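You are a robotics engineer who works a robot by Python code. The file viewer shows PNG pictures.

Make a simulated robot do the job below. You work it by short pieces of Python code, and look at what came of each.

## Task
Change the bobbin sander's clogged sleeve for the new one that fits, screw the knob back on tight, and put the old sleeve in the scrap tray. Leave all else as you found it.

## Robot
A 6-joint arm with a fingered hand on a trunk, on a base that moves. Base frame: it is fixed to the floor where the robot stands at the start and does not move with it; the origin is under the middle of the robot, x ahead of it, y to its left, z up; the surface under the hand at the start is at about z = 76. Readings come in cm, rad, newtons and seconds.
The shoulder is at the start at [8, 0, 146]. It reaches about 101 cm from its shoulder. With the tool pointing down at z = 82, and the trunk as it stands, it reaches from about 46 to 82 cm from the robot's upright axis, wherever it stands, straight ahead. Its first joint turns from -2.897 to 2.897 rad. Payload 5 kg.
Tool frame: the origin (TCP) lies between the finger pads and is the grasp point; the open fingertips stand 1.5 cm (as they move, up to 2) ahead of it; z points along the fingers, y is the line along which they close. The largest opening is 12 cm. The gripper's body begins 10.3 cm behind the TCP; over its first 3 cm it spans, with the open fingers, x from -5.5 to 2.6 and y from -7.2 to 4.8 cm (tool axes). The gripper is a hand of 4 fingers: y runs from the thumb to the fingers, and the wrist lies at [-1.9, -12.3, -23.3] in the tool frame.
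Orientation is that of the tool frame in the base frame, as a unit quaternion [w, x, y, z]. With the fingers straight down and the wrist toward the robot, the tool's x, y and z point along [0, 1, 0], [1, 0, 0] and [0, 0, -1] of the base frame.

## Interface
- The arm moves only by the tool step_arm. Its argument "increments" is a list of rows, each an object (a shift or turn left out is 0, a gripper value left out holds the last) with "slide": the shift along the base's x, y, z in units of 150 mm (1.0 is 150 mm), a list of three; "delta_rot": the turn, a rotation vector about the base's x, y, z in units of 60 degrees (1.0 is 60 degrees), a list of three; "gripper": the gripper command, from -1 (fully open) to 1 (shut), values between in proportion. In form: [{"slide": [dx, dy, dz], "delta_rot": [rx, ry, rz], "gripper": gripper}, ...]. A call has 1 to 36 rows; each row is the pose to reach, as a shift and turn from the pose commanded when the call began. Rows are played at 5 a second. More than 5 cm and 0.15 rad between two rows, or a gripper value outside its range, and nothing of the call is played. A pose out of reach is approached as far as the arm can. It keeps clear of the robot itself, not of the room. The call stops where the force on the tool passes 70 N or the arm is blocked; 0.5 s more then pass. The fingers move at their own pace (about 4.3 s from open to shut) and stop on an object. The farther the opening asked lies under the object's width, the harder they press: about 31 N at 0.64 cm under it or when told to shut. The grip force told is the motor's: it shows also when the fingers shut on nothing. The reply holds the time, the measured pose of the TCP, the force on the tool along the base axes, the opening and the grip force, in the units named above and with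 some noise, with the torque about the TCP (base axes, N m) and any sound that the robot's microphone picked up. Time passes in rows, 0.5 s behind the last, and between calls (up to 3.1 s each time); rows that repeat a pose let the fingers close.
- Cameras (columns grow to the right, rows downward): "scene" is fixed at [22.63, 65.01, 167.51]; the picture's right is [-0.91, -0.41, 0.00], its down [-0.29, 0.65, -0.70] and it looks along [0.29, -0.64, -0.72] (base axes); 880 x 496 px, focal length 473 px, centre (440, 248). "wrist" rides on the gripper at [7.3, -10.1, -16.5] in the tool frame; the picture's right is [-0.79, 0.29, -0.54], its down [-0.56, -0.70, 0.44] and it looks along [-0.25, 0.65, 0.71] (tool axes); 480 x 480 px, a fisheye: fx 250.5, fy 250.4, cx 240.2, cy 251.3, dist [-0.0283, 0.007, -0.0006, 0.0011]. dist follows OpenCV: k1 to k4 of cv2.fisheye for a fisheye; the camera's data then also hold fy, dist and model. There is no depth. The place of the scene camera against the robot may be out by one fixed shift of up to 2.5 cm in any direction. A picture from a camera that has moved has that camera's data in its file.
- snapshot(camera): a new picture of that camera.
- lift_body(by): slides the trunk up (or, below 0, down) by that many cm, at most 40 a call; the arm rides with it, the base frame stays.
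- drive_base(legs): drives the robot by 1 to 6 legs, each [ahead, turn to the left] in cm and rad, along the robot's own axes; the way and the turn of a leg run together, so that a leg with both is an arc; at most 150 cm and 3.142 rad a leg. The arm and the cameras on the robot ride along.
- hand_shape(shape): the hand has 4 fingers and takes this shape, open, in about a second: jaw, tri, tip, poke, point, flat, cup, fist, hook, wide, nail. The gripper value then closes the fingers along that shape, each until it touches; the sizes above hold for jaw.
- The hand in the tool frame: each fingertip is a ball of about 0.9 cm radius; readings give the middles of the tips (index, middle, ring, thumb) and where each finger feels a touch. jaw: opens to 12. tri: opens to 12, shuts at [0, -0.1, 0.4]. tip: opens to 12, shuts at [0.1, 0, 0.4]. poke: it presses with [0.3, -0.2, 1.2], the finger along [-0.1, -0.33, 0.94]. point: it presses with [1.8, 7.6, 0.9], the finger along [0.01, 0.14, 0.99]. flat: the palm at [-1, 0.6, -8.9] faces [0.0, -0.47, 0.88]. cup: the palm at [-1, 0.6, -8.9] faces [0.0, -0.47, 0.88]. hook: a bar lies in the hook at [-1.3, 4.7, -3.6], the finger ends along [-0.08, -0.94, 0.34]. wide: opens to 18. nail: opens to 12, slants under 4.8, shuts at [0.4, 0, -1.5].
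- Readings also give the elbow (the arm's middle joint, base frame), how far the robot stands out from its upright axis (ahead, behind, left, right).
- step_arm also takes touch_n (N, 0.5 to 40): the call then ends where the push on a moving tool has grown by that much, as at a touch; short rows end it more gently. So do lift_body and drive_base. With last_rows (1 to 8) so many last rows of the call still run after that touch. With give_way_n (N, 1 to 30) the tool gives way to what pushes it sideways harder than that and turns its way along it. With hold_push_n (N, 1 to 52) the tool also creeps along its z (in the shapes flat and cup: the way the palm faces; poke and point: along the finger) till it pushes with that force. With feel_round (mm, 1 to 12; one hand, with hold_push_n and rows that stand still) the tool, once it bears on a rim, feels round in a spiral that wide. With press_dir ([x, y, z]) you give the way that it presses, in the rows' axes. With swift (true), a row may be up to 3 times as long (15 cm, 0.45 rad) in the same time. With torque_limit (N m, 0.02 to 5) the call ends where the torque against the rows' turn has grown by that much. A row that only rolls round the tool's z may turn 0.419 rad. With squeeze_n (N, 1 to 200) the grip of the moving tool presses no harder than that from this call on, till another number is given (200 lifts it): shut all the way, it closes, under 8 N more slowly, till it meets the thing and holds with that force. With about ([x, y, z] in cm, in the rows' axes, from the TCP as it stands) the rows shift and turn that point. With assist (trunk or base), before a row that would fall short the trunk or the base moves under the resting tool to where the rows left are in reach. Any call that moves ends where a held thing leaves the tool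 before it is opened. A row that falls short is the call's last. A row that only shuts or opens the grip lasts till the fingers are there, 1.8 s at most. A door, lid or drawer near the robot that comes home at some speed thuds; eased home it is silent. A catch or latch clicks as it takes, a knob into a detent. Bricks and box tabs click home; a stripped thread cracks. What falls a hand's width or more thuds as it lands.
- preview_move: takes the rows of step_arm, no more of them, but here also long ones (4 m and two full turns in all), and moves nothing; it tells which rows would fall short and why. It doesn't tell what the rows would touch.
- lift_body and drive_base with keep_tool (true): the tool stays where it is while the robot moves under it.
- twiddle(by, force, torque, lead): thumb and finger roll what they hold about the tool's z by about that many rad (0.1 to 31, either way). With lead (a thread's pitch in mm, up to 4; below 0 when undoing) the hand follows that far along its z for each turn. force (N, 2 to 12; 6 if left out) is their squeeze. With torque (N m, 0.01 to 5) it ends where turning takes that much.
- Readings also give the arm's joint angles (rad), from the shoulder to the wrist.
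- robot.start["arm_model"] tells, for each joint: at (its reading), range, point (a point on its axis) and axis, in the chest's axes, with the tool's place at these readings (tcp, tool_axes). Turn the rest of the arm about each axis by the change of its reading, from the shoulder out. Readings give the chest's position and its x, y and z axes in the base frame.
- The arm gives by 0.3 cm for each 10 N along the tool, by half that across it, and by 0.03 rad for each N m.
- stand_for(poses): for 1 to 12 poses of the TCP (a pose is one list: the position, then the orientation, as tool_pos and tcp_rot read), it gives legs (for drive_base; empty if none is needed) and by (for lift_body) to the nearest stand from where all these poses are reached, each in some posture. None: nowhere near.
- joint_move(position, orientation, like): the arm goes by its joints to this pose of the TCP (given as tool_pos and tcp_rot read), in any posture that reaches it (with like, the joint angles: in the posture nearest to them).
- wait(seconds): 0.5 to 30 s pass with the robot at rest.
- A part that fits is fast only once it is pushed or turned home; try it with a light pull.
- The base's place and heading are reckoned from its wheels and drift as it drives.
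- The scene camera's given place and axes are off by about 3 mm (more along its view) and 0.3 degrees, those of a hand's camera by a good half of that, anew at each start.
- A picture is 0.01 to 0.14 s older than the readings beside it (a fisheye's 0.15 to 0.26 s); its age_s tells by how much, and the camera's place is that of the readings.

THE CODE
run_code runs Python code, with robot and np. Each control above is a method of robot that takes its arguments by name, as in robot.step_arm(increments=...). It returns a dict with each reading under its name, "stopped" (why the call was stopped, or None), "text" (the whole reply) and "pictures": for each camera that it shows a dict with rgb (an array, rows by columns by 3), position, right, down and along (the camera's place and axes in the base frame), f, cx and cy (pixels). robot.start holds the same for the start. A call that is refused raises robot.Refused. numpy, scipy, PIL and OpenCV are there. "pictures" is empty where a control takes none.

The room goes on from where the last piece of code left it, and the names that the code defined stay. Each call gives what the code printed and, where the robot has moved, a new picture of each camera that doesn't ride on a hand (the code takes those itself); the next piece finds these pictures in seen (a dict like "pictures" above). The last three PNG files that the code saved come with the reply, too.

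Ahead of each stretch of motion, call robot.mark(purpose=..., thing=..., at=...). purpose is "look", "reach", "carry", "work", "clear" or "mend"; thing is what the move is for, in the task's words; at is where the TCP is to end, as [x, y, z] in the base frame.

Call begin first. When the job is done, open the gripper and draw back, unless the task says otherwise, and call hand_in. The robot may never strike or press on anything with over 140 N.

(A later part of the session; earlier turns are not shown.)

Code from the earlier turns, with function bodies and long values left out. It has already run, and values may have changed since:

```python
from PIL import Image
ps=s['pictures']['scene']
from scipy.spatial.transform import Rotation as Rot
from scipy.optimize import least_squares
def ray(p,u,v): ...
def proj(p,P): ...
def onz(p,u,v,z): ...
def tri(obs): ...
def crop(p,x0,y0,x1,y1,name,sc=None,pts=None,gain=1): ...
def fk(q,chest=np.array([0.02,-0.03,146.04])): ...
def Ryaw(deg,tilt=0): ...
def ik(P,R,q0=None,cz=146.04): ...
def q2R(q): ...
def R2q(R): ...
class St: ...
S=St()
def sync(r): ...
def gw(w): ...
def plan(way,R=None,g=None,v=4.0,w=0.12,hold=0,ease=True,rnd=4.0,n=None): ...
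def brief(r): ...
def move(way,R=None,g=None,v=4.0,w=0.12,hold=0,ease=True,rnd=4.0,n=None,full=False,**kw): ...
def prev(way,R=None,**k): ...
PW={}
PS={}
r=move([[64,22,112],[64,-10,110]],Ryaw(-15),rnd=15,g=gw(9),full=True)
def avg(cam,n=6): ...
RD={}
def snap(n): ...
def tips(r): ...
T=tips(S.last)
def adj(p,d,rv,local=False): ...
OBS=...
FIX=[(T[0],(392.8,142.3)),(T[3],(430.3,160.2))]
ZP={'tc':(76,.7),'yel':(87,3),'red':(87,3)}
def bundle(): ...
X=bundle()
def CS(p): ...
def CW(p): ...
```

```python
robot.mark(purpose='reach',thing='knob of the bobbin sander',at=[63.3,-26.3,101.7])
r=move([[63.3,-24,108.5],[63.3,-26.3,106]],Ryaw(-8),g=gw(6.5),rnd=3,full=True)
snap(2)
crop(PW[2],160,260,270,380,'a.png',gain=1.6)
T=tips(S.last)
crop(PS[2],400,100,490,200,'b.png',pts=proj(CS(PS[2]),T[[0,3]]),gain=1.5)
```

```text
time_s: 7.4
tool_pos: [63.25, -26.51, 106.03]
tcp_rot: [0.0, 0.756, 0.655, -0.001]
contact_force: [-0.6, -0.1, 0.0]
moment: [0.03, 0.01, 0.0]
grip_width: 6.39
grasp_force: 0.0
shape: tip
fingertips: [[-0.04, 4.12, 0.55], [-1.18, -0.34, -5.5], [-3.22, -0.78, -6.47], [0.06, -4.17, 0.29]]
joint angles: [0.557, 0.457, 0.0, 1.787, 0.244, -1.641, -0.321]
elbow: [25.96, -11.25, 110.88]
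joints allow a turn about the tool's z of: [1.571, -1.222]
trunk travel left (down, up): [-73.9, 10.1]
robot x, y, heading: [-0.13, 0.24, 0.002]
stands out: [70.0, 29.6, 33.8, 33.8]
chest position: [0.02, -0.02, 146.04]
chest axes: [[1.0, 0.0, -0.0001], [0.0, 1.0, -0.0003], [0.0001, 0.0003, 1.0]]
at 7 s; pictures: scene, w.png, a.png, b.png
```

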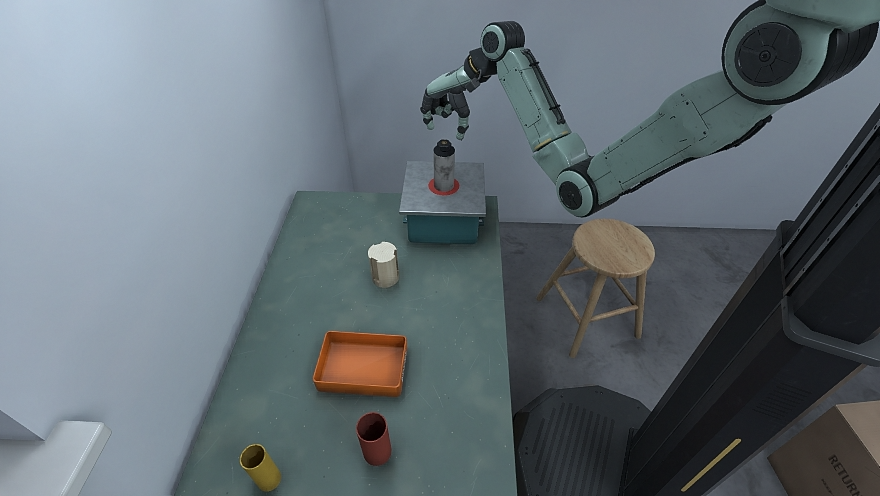

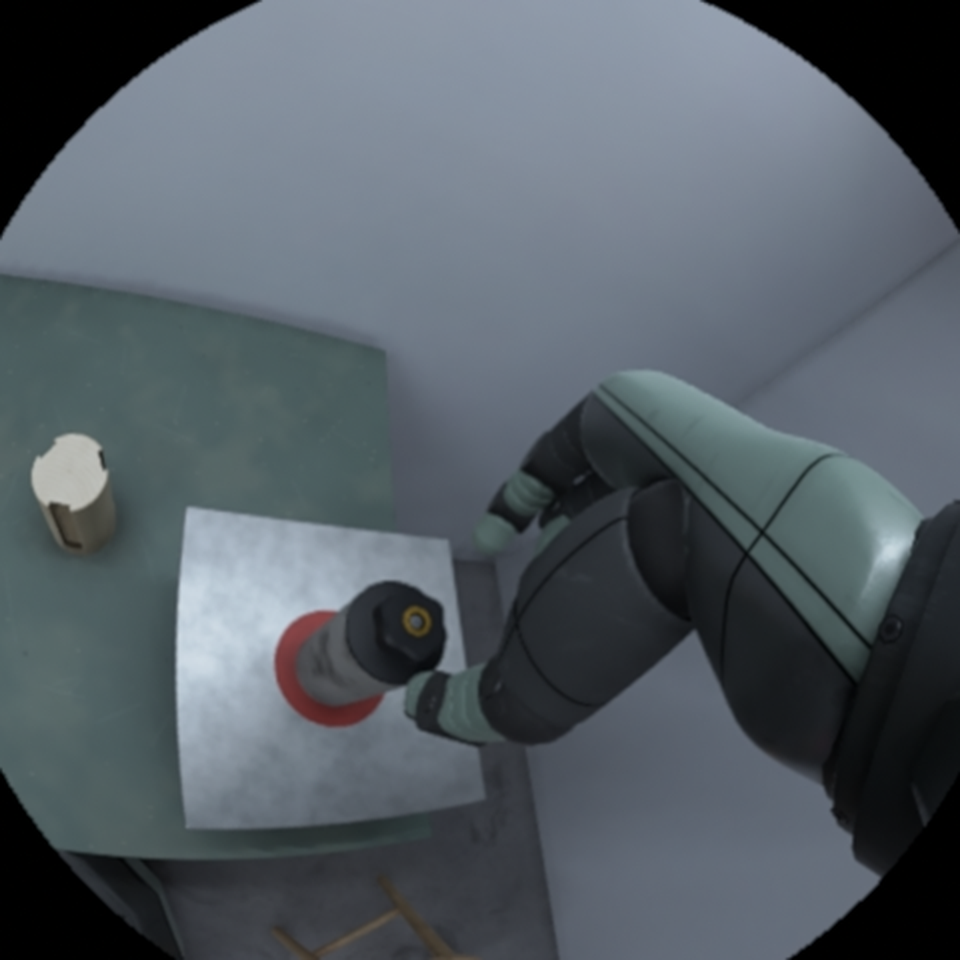

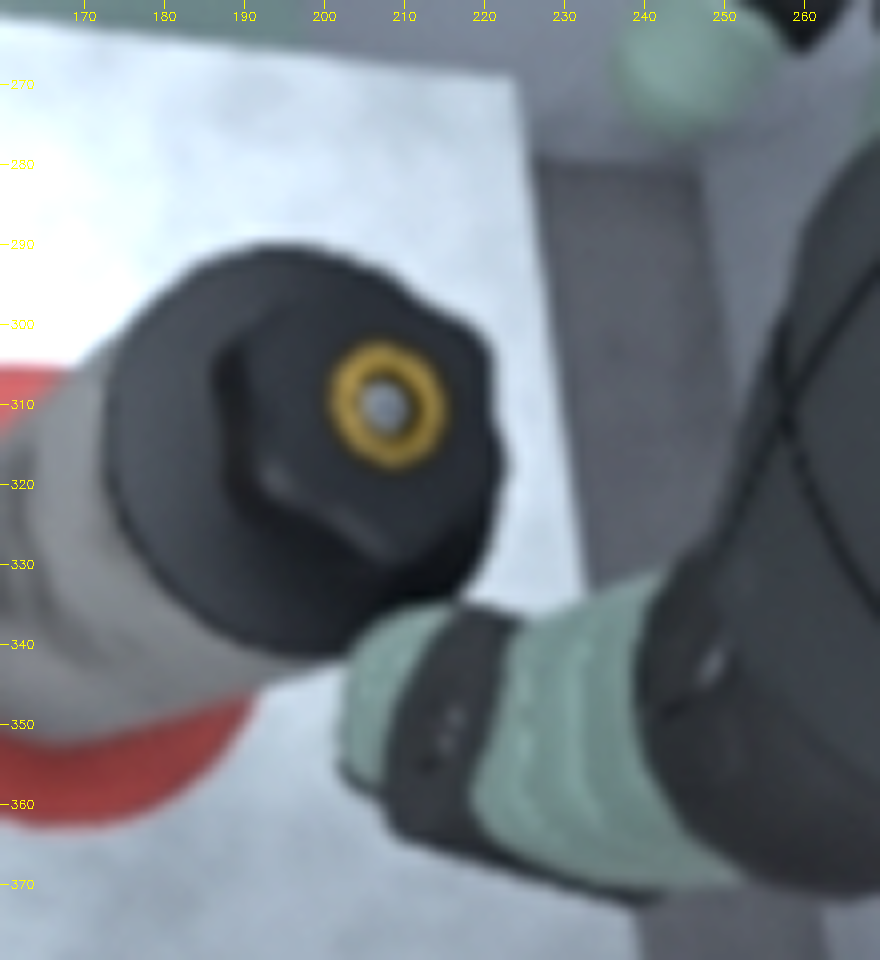

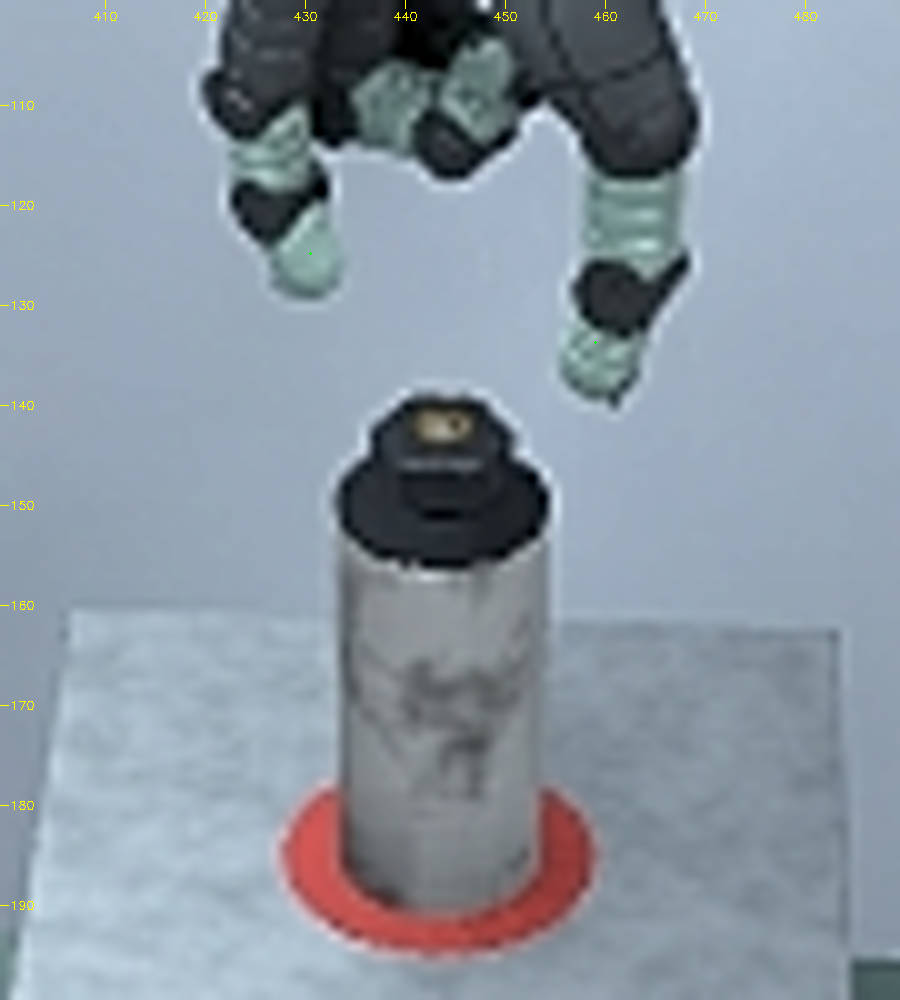

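```python
OBS['knob'][2]=(208,310)
OBS['c1'][2]=(93.5,253);OBS['c2'][2]=(93,413.5);OBS['white'][2]=(35,235);OBS['tc'][2]=(192.5,175.5)
OBS['c3']={'s':(406.5,160.5),2:(224,269)};OBS['c4']={'s':(483.3,162.7),2:(242.5,398.5)}
OBS['ring'][2]=(165.3,334.3)
FIX+=[(T[0],(430,125.4)),(T[3],(459.3,135))]
X=bundle()
K=X[12:15]; c=CW(PW[2])
for uv in [(190.5,303),(202.5,293),(219.5,301),(223,318),(209.5,329.5),(193.5,321)]:
    d=onz(c,*uv,K[2]-.15)-K; print(d,np.hypot(*d[:2]).round(2),np.degrees(np.arctan2(d[1],d[0])).round(0))
def circ(C,r,n=48): 
    t=np.linspace(0,2*np.pi,n,endpoint=False); return np.array(C)+np.stack([r*np.cos(t),r*np.sin(t),0*t],1)
def silr(c,uv,ax):
    o,d=ray(c,*uv); n=np.array([-d[1],d[0]]);n/=np.linalg.norm(n); return (np.array(ax[:2])-o[:2])@n
cs=CS(PS[2])
print('old',silr(cs,(433.5,165),K),silr(cs,(454,165),K), silr(c,(168,305.5),K),silr(c,(191,345.5),K))
print('red',silr(cs,(358.5,440),[48.3,39.3]),silr(cs,(389.3,438),[48.3,39.3]))
print('yel',silr(cs,(247,471),[63.5,52]),silr(cs,(273,461),[63.5,52]))
pts=np.r_[circ([K[0],K[1],K[2]-2.3],2.6),circ([K[0],K[1],88.6],4.1),circ([K[0],K[1],88.6],2.6)]
crop(PW[2],130,270,240,380,'a.png',gain=1.6,pts=proj(c,pts));crop(PS[2],410,130,480,200,'b.png',gain=1.6,pts=proj(cs,pts))
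```

```text
cost 12.173876223942171 [0.08 1.54 0.67] [0.09 0.   0.15] [ 0.08  0.04 -0.07] [-0.16  0.22 -0.09]
knob [ 63.01 -25.64 102.7 ] [0.12 0.16 0.17]
c1 [ 69.18 -11.72  88.97] [0.14 0.16 0.19]
c2 [ 49.05 -19.64  89.02] [0.13 0.15 0.2 ]
white [68.32 -0.47 85.17] [0.15 0.16 0.19]
tc [110.49 -20.56  75.51] [0.39 0.23 0.36]
yel [63.55 51.88 88.01] [0.98 0.33 2.09]
red [48.28 39.2  87.06] [0.32 0.45 1.26]
ring [ 63.   -25.64  89.18] [0.13 0.16 0.23]
c3 [ 77.3  -31.8   89.08] [0.28 0.26 0.38]
c4 [ 57.09 -40.04  88.8 ] [0.16 0.37 0.46]
[ 0.01  1.75 -0.15] 1.75 90.0
[ 1.45  0.92 -0.15] 1.72 32.0
[ 1.42 -0.94 -0.15] 1.7 -33.0
[-0.08 -1.69 -0.15] 1.69 -93.0
[-1.65 -0.64 -0.15] 1.77 -159.0
[-1.47  1.02 -0.15] 1.79 145.0
old -2.6480904312239453 2.643603743124284 -2.683317985878072 2.5878026383334984
red -2.6234093130347107 2.7653724594753992
yel -1.8009206402796 2.1987499396341335
at 7 s; pictures: a.png, b.png
```

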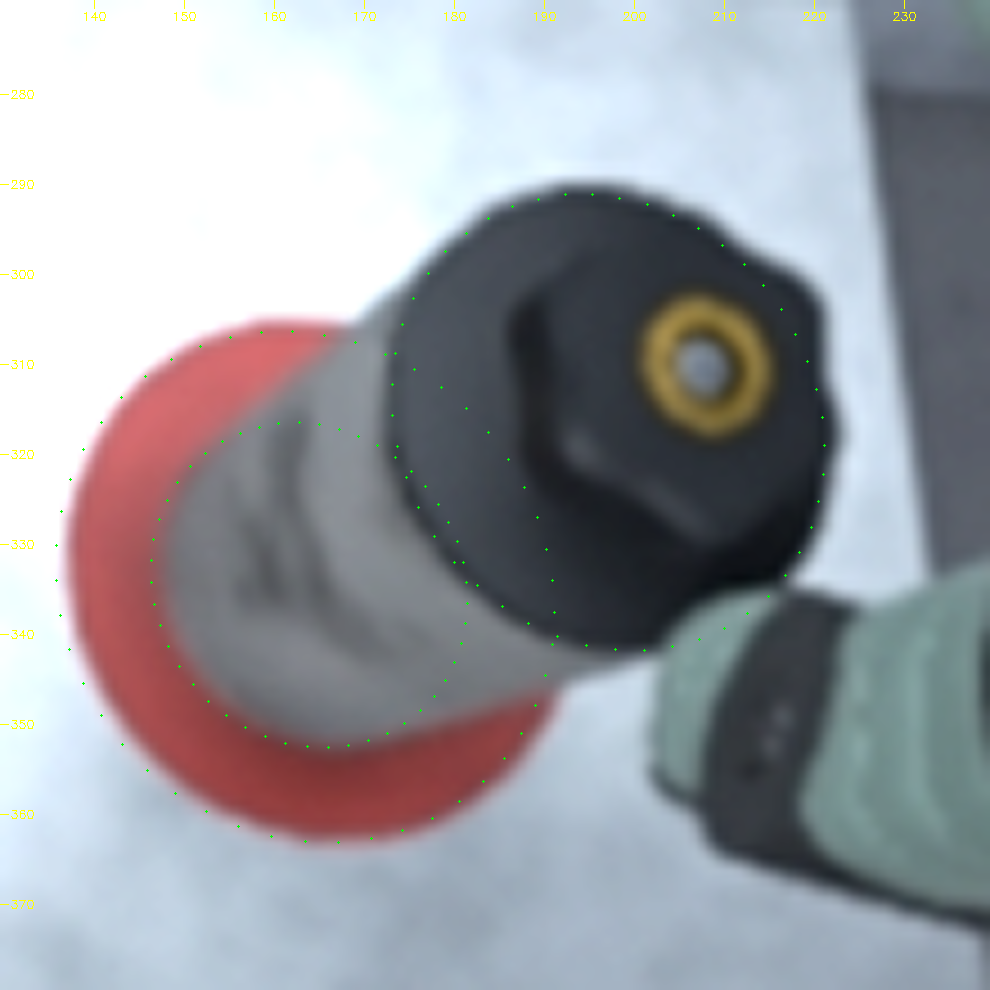

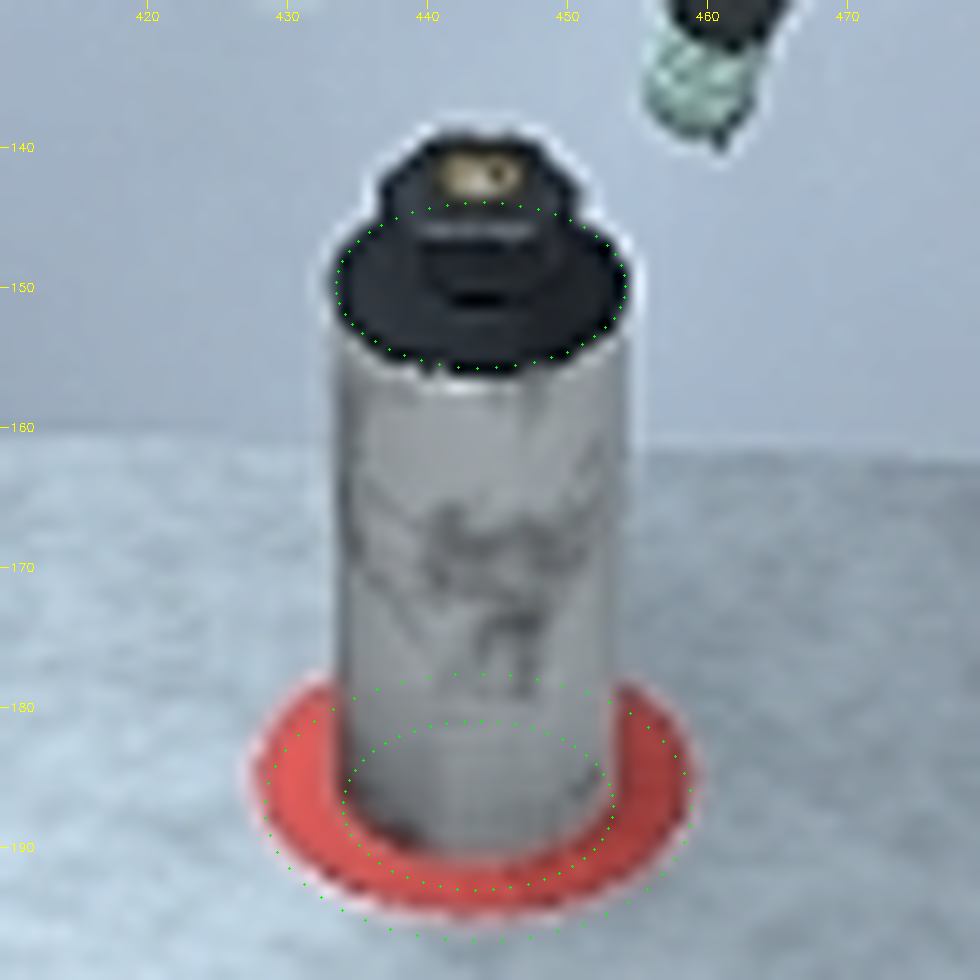

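```python
AX=np.array([63.0,-25.65])
robot.mark(purpose='reach',thing='knob of the bobbin sander',at=[63.0,-25.65,102.5])
r=move([[AX[0],AX[1],104.3],[AX[0],AX[1],102.5]],Ryaw(-2),g=gw(4.3),rnd=1,v=1.3,full=True)
snap(3)
T=tips(S.last);print(T)
crop(PW[3],180,250,290,370,'a.png',gain=1.6,pts=proj(CW(PW[3]),np.r_[T[[0,3]],[K]]))
crop(PS[3],400,100,490,200,'b.png',pts=proj(CS(PS[3]),T[[0,3]]),gain=1.5)
```

```text
time_s: 8.6
tool_pos: [62.98, -25.8, 102.22]
tcp_rot: [-0.001, 0.717, 0.697, -0.001]
contact_force: [0.5, 0.5, 0.2]
moment: [-0.01, 0.0, 0.0]
grip_width: 4.08
grasp_force: 0.0
shape: tip
fingertips: [[0.16, 2.72, 0.38], [-1.08, -0.53, -5.71], [-3.31, -0.8, -6.64], [-0.01, -2.69, 0.3]]
touch: [[-0.3, 1.97, 0.48], -, -, -]
joint angles: [0.569, 0.419, 0.0, 1.731, 0.311, -1.578, -0.443]
elbow: [24.81, -10.7, 110.32]
joints allow a turn about the tool's z of: [1.92, -1.396]
trunk travel left (down, up): [-73.9, 10.1]
robot x, y, heading: [-0.13, 0.24, 0.002]
stands out: [68.9, 29.6, 33.8, 33.8]
chest position: [0.05, -0.08, 146.04]
chest axes: [[1.0, 0.0, -0.0003], [0.0, 1.0, 0.0001], [0.0003, -0.0001, 1.0]]
[[ 65.7  -25.72 101.83]
 [ 62.44 -26.86 107.93]
 [ 62.11 -29.09 108.86]
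 [ 60.29 -25.73 101.93]]
at 9 s; pictures: scene, w.png, a.png, b.png
```

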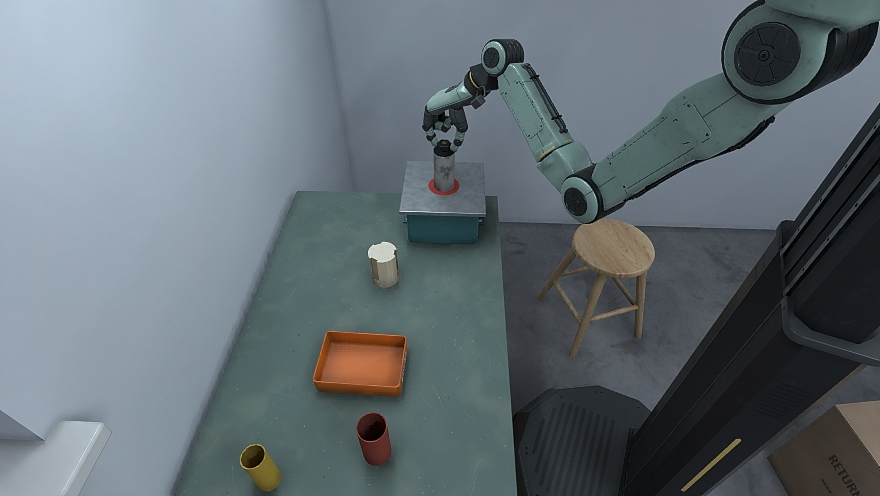

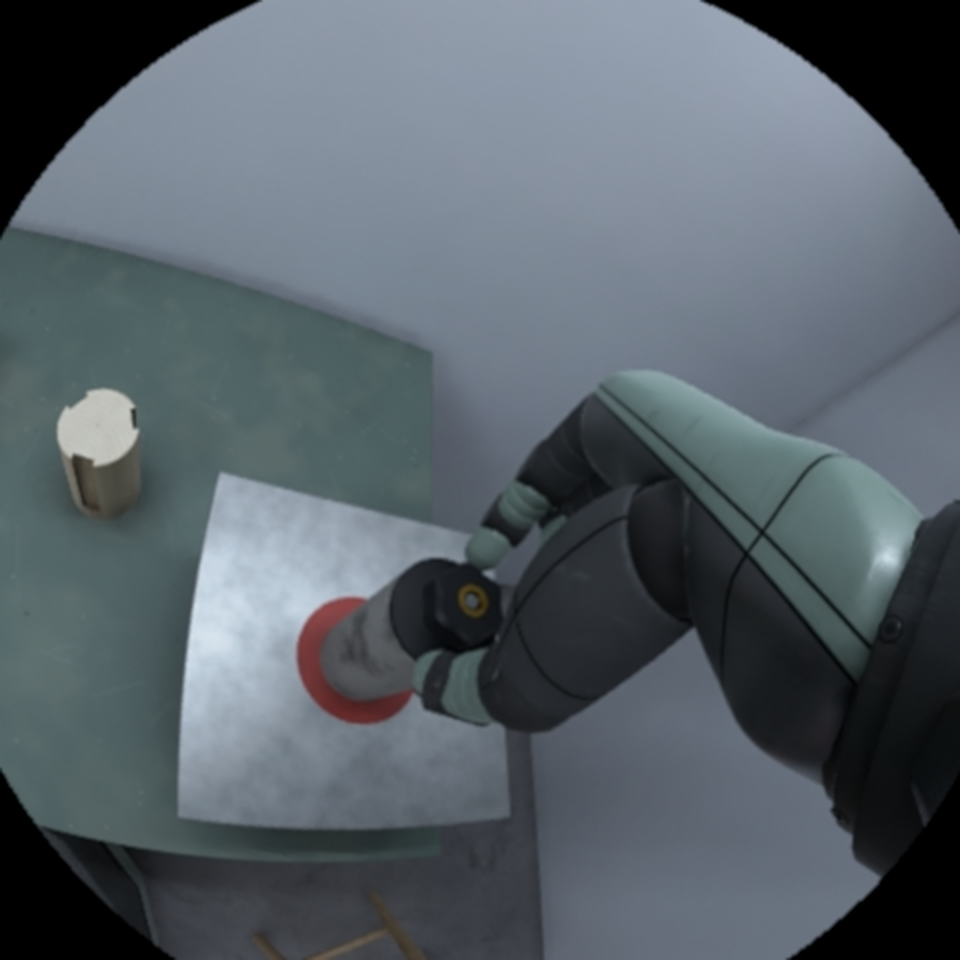

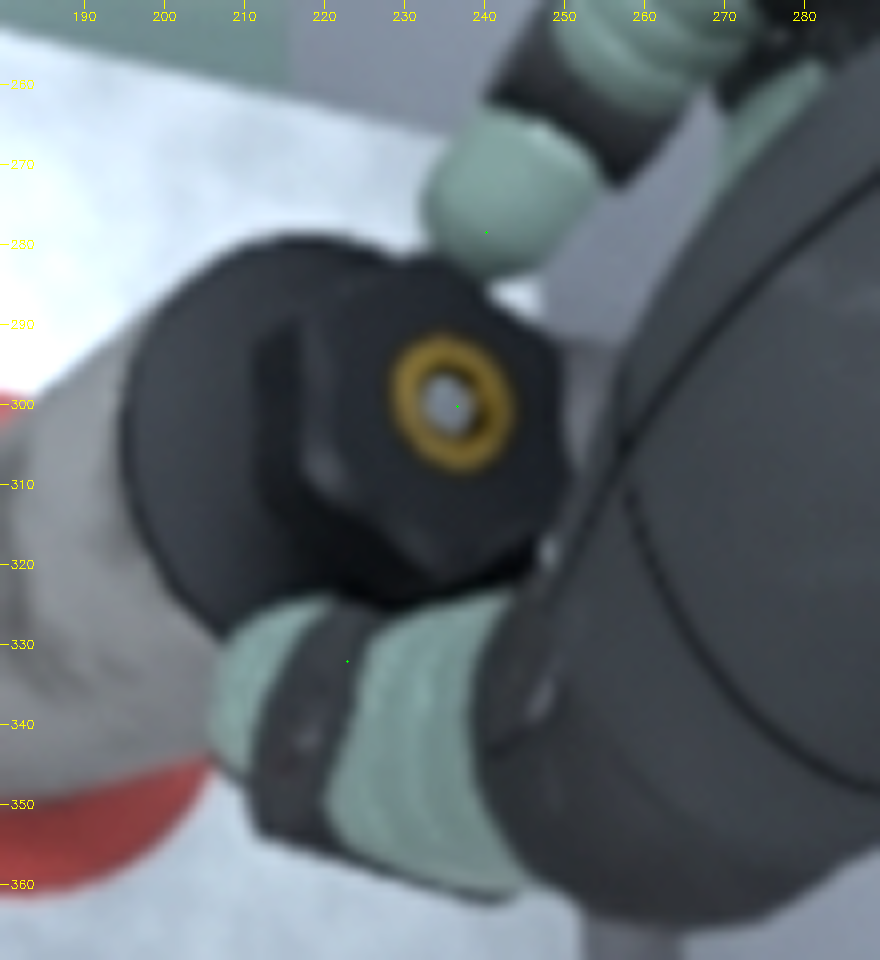

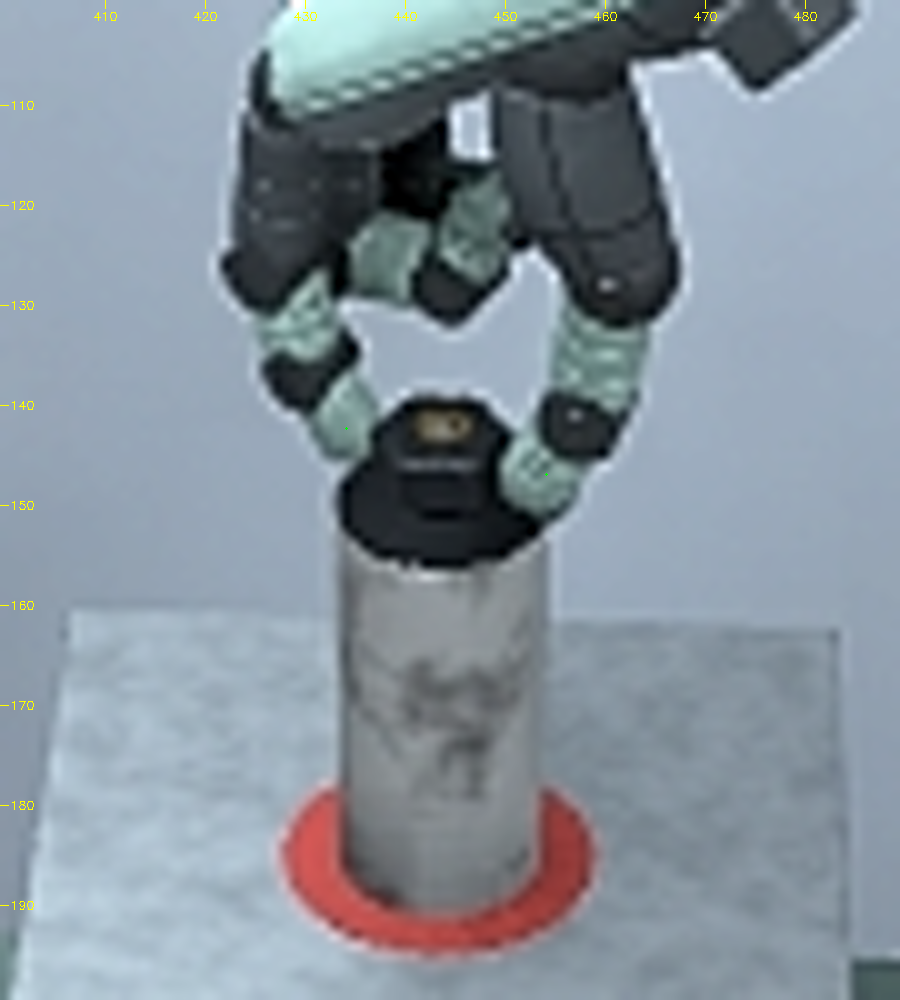

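```python
CAMP=np.array([7.3,-10.1,-16.5])
r=robot.snapshot(camera='wrist'); print(r.keys())
def meas(n=12):
    L=[robot.snapshot(camera='wrist') for _ in range(n)]
    C=np.array([l['pictures']['wrist']['position'] for l in L]); return C
print(meas(4))
print([ (q2R(RD[k]['tcp_rot']).T@(PW[k]['position']-RD[k]['tool_pos'])) for k in RD])
OBS['knob'][3]=(236,299.8);OBS['c1'][3]=(110,235.7);OBS['c2'][3]=(89,408);OBS['c4'][3]=(254.7,408.5);OBS['white'][3]=(48.7,213);OBS['tc'][3]=(216,176)
X=bundle()
```

```text
dict_keys(['stopped', 'text', 'taken', 'pictures'])
[[ 53.22 -18.16 118.75]
 [ 53.22 -18.16 118.75]
 [ 53.22 -18.16 118.75]
 [ 53.22 -18.16 118.75]]
[array([  7.17, -10.02, -16.4 ]), array([  7.22, -10.11, -16.32]), array([  7.36, -10.02, -16.5 ])]
cost 14.42260934658486 [0.11 1.58 0.67] [0.1  0.04 0.13] [ 0.07  0.06 -0.11] [-0.17  0.2  -0.1 ]
knob [ 62.96 -25.59 102.72] [0.12 0.14 0.16]
c1 [ 69.14 -11.68  89.04] [0.13 0.14 0.17]
c2 [ 49.   -19.62  89.04] [0.12 0.13 0.18]
white [68.24 -0.43 85.21] [0.13 0.15 0.17]
tc [110.27 -20.41  75.67] [0.35 0.19 0.32]
yel [63.45 51.91 88.13] [0.97 0.33 2.07]
red [48.21 39.25 87.18] [0.31 0.45 1.26]
ring [ 62.95 -25.6   89.22] [0.12 0.14 0.22]
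c3 [ 77.24 -31.77  89.1 ] [0.27 0.25 0.37]
c4 [ 56.99 -39.99  88.85] [0.14 0.36 0.46]
at 9 s; pictures: none, as the robot has not moved
```

```python
robot.mark(purpose='work',thing='knob of the bobbin sander',at=[63.0,-25.65,103])
r=robot.twiddle(by=-6.28,force=10,torque=0.7,lead=-1.5); print(r['text']); sync(r)
snap(4)
T=tips(S.last);K=X[12:15]
crop(PW[4],180,250,290,370,'a.png',gain=1.6,pts=proj(CW(PW[4]),np.r_[T[[0,3]],[K]]))
crop(PS[4],400,100,490,200,'b.png',pts=proj(CS(PS[4]),np.r_[T[[0,3]],[K]]),gain=1.5)
```

```text
time_s: 51.8
tool_pos: [63.05, -25.84, 102.68]
tcp_rot: [0.003, 0.281, 0.96, 0.002]
contact_force: [0.7, 0.6, 0.1]
mean force: [-0.51, 0.08, -0.12]
moment: [-0.03, 0.01, -0.02]
grip_width: 4.11
grasp_force: 0.1
shape: tip
fingertips: [[0.01, 3.09, 0.48], [-1.09, -0.55, -5.56], [-3.31, -0.8, -6.64], [0.0, -3.16, 0.33]]
joint angles: [0.641, 0.7, 0.0, 1.237, 0.693, -1.897, -1.4]
elbow: [31.42, -17.28, 117.66]
trunk travel left (down, up): [-73.9, 10.1]
robot x, y, heading: [-0.13, 0.24, 0.002]
stands out: [70.0, 29.6, 33.8, 43.8]
chest position: [0.02, -0.08, 146.04]
chest axes: [[1.0, 0.0, -0.0001], [0.0, 1.0, 0.0001], [0.0001, -0.0001, 1.0]]
fingers rolled: -6.283
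strokes: 4
at 52 s; pictures: scene, w.png, a.png, b.png
```

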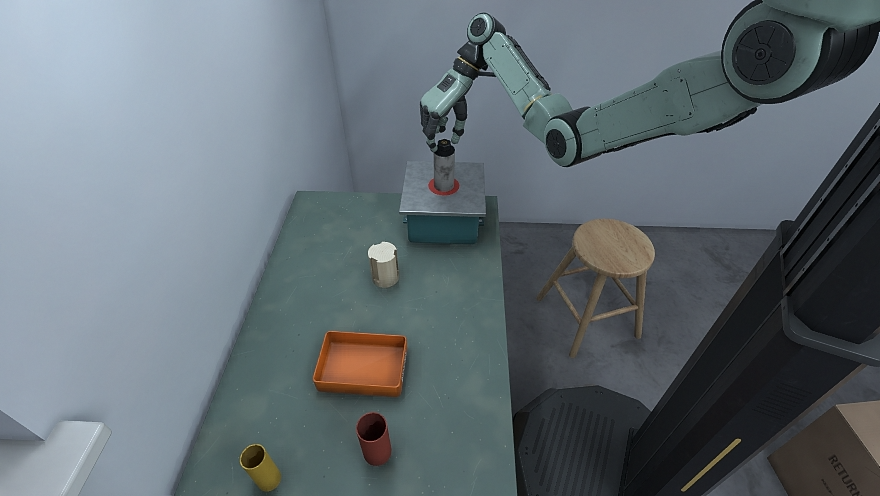

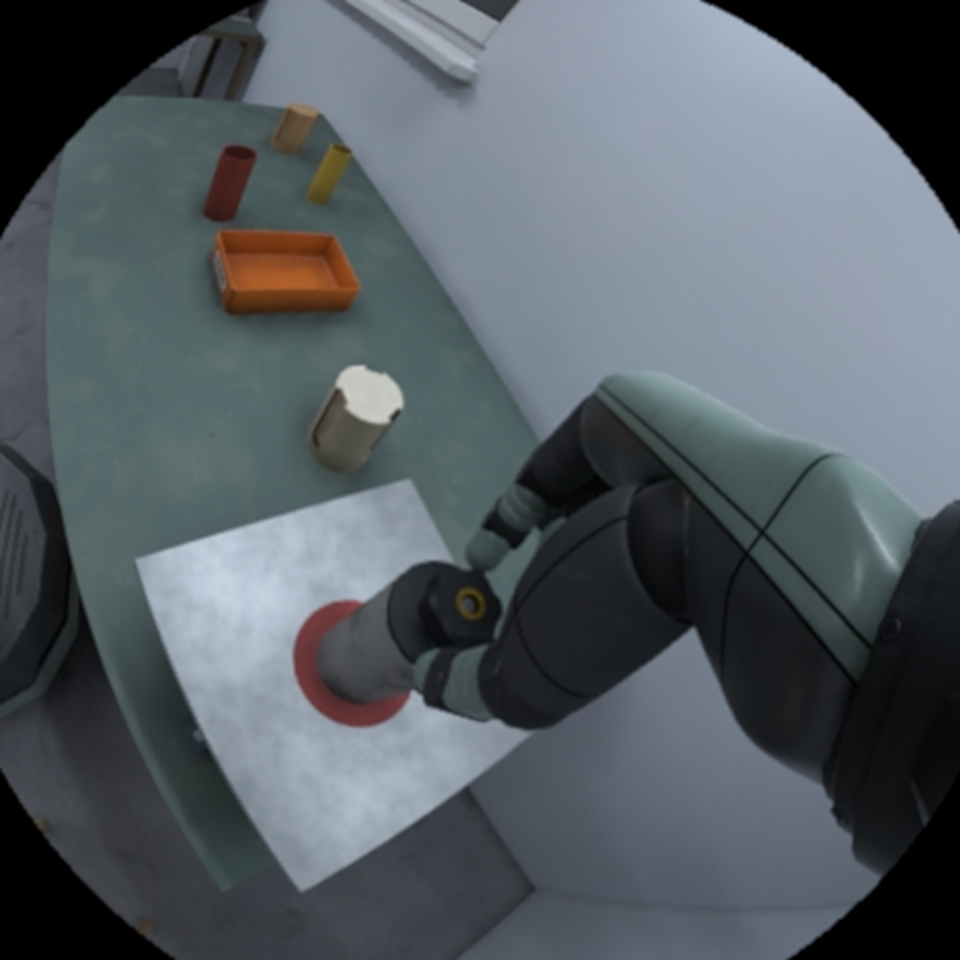

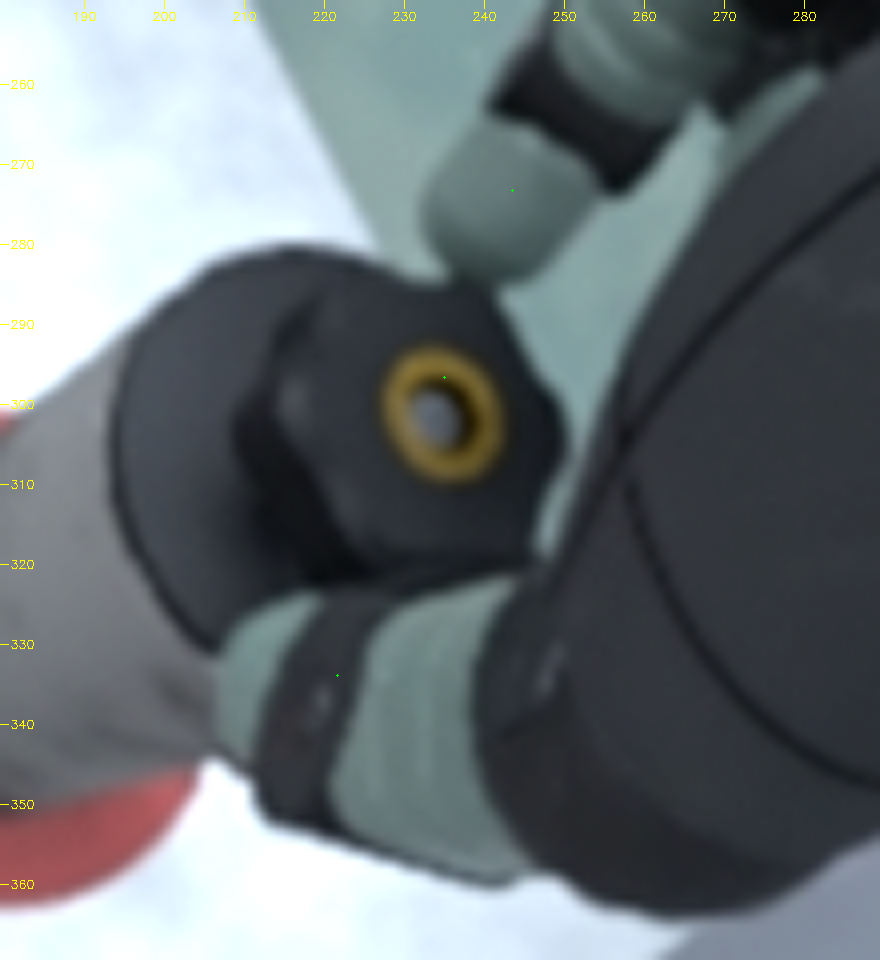

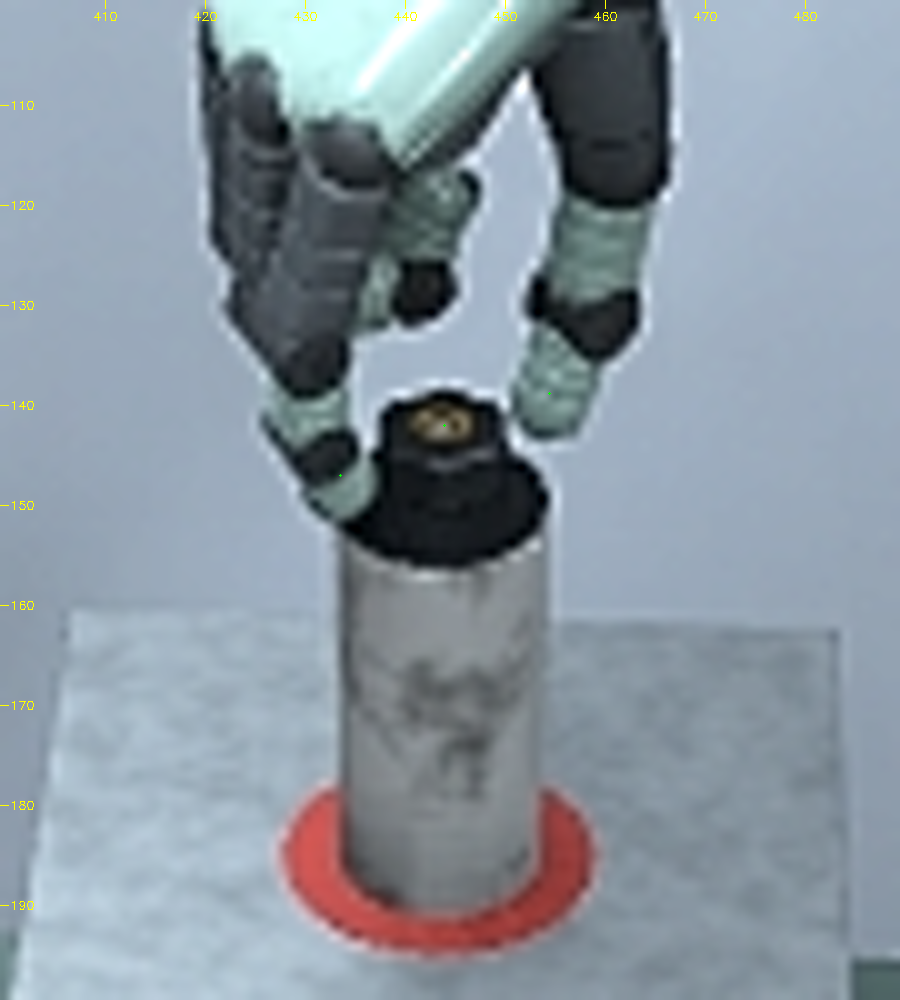

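```python
def brass(p,x0,y0,x1,y1):
    a=p['rgb'][y0:y1,x0:x1].astype(float); w=np.clip(a[...,0]-a[...,2]+3,0,None); yy,xx=np.mgrid[y0:y1,x0:x1]
    return np.array([(w*xx).sum()/w.sum(),(w*yy).sum()/w.sum()])
def edges(p,y0=134,y1=162):
    a=p['rgb'][y0:y1,441:447].astype(float).mean((1,2)); return a.round().astype(int)
for k in [2,3,4]: print(k,brass(PS[k],437,136,451,147),edges(PS[k]))
```

```text
2 [443.73 142.03] [119 119 119 120 127  91  22  52  70  71  32  35  63  22  24  25  26  12
  33  30  30  27  24 109  96 100 101 101]
3 [443.75 142.05] [118 118 118 119 127  90  12  40  56  56  24  24  62  19  21  22  23  10
  28  25  25  22  25 109  96  99 101 101]
4 [443.83 141.81] [123 123 122 124 138  46  17  49  60  50  17  28  41  18  19  20  18  16
  20  20  19  14  27 104  93  96  98  97]
at 52 s; pictures: none, as the robot has not moved
```

```python
r=robot.twiddle(by=-15,force=10,lead=-1.25); print(r['text']); sync(r)
snap(5)
T=tips(S.last)
print(brass(PS[5],437,134,451,147),edges(PS[5]))
crop(PW[5],180,250,290,370,'a.png',gain=1.6)
crop(PS[5],400,100,490,200,'b.png',pts=proj(CS(PS[5]),np.r_[T[[0,3]],[K]]),gain=1.5)
```

```text
time_s: 114.9
tool_pos: [63.07, -25.74, 102.66]
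tcp_rot: [0.007, 0.285, 0.959, 0.004]
contact_force: [0.1, 1.0, -0.5]
mean force: [0.0, -0.05, -0.01]
moment: [-0.02, 0.01, 0.03]
grip_width: 3.36
grasp_force: 0.1
shape: tip
fingertips: [[0.01, 2.71, 0.47], [-1.17, -0.53, -5.69], [-3.31, -0.8, -6.64], [0.03, -2.77, 0.38]]
joint angles: [0.644, 0.691, 0.0, 1.255, 0.698, -1.892, -1.393]
elbow: [31.28, -17.48, 116.98]
trunk travel left (down, up): [-73.9, 10.1]
robot x, y, heading: [-0.13, 0.24, 0.002]
stands out: [69.9, 29.6, 33.8, 43.7]
chest position: [0.02, -0.08, 146.04]
chest axes: [[1.0, 0.0, -0.0001], [0.0, 1.0, 0.0001], [0.0001, -0.0001, 1.0]]
fingers rolled: -8.378
strokes: 6
[443.83 141.07] [122 122 122 131  98   8  43  33  58  21  20  37  27  18  20  22   8  15
  15  15  13  20  27 102  92  95  97  97]
at 115 s; pictures: scene, w.png, a.png, b.png
```

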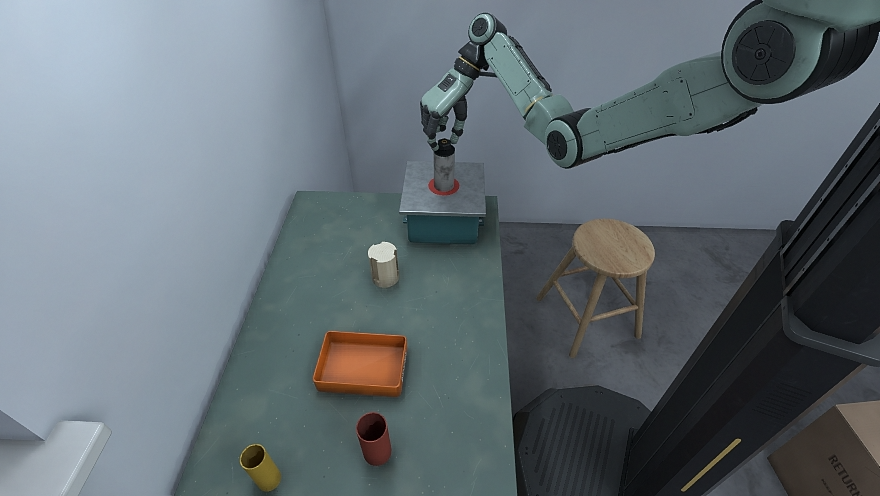

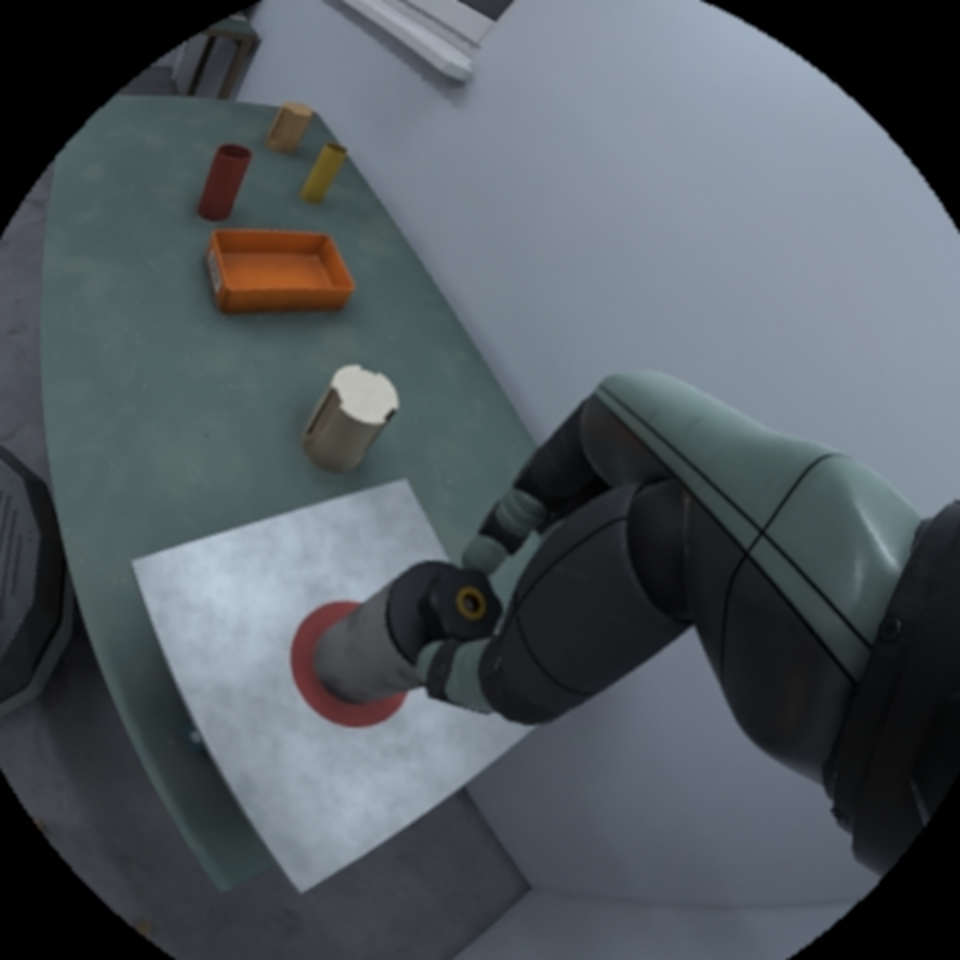

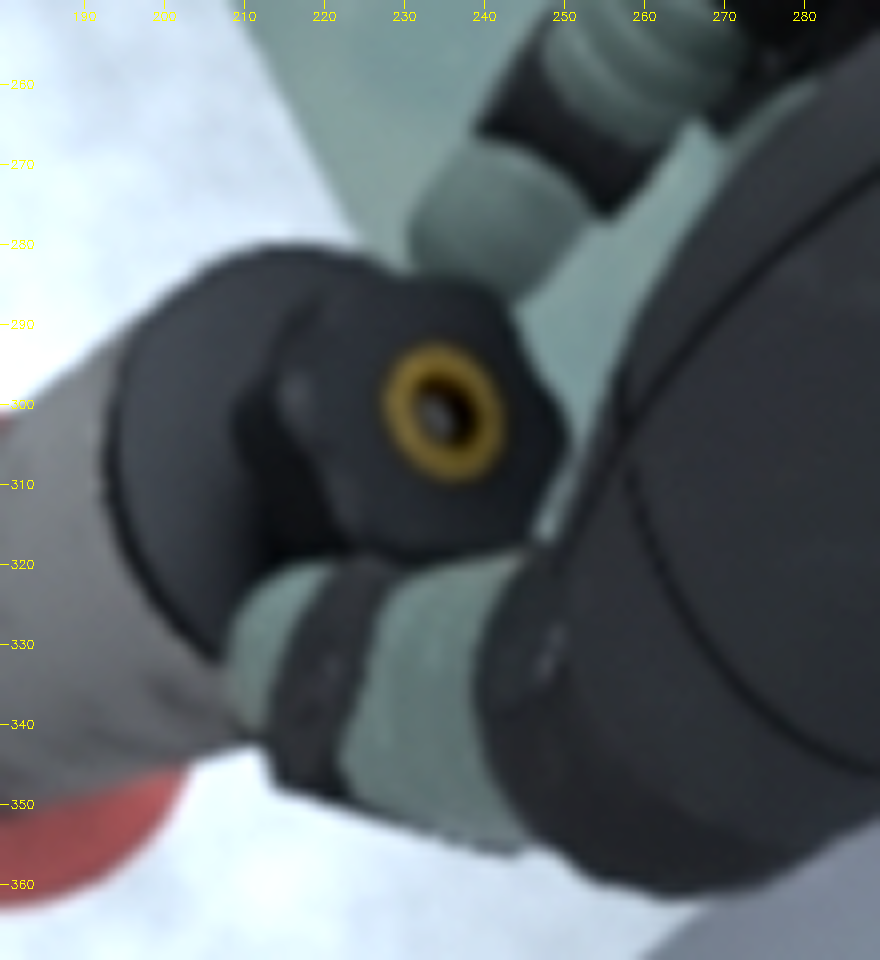

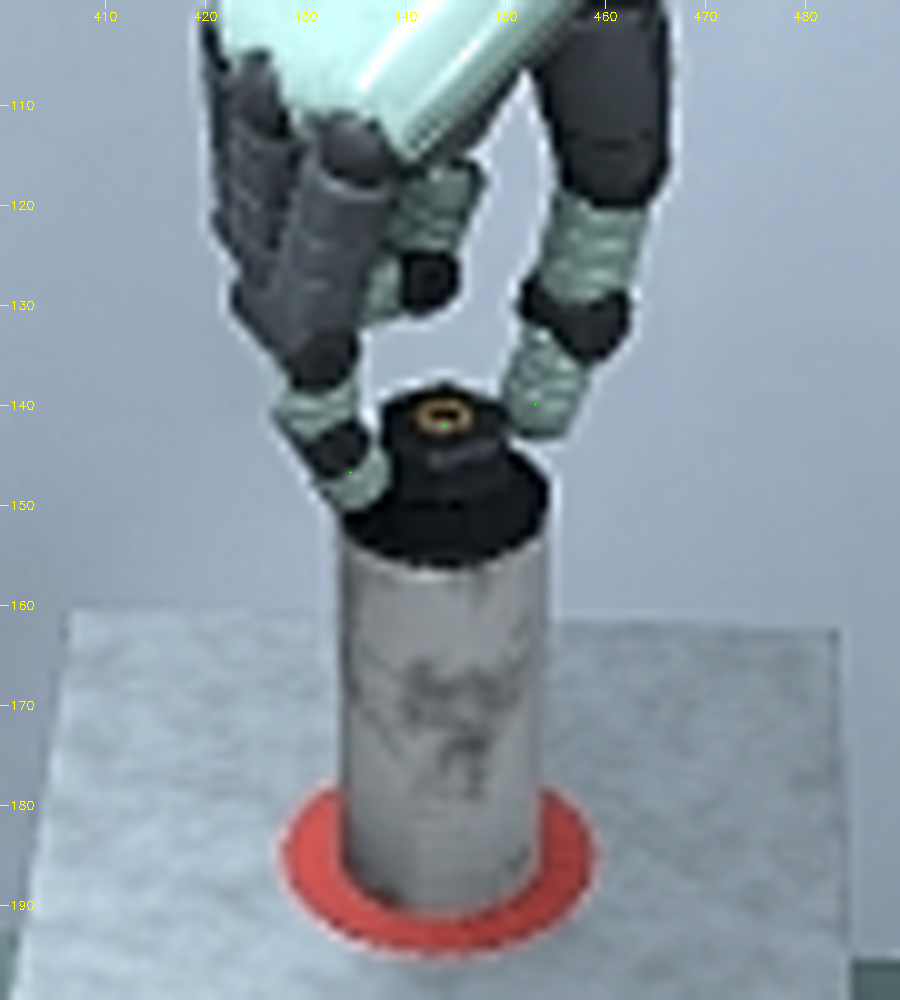

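```python
r=robot.twiddle(by=-15,force=10,lead=-1.25); print(r['text']); sync(r)
snap(6)
T=tips(S.last)
print(brass(PS[6],437,132,451,147),edges(PS[6]))
crop(PW[6],180,250,290,370,'a.png',gain=1.6)
crop(PS[6],400,100,490,200,'b.png',pts=proj(CS(PS[6]),np.r_[T[[0,3]],[K]]),gain=1.5)
```

```text
time_s: 176.5
tool_pos: [63.17, -25.77, 102.85]
tcp_rot: [0.011, 0.29, 0.957, 0.008]
contact_force: [0.8, 0.1, -0.2]
mean force: [-0.17, 0.21, -0.35]
moment: [0.01, 0.01, -0.01]
grip_width: 3.6
grasp_force: 0.0
shape: tip
fingertips: [[0.12, 2.77, 0.5], [-1.06, -0.47, -5.89], [-3.37, -0.79, -6.71], [0.08, -2.9, 0.29]]
joint angles: [0.646, 0.688, 0.0, 1.262, 0.709, -1.888, -1.382]
elbow: [30.91, -17.62, 117.09]
trunk travel left (down, up): [-73.9, 10.1]
robot x, y, heading: [-0.13, 0.24, 0.002]
stands out: [69.8, 29.6, 33.8, 43.8]
chest position: [0.02, -0.08, 146.04]
chest axes: [[1.0, 0.0, -0.0001], [0.0, 1.0, 0.0001], [0.0001, -0.0001, 1.0]]
fingers rolled: -8.378
strokes: 6
[443.72 140.85] [121 121 124 132  33  20  42  35  45  16  34  36  17  19  20  16  15  19
  19  18  20  17  33 100  92  96  98  97]
at 177 s; pictures: scene, w.png, a.png, b.png
```

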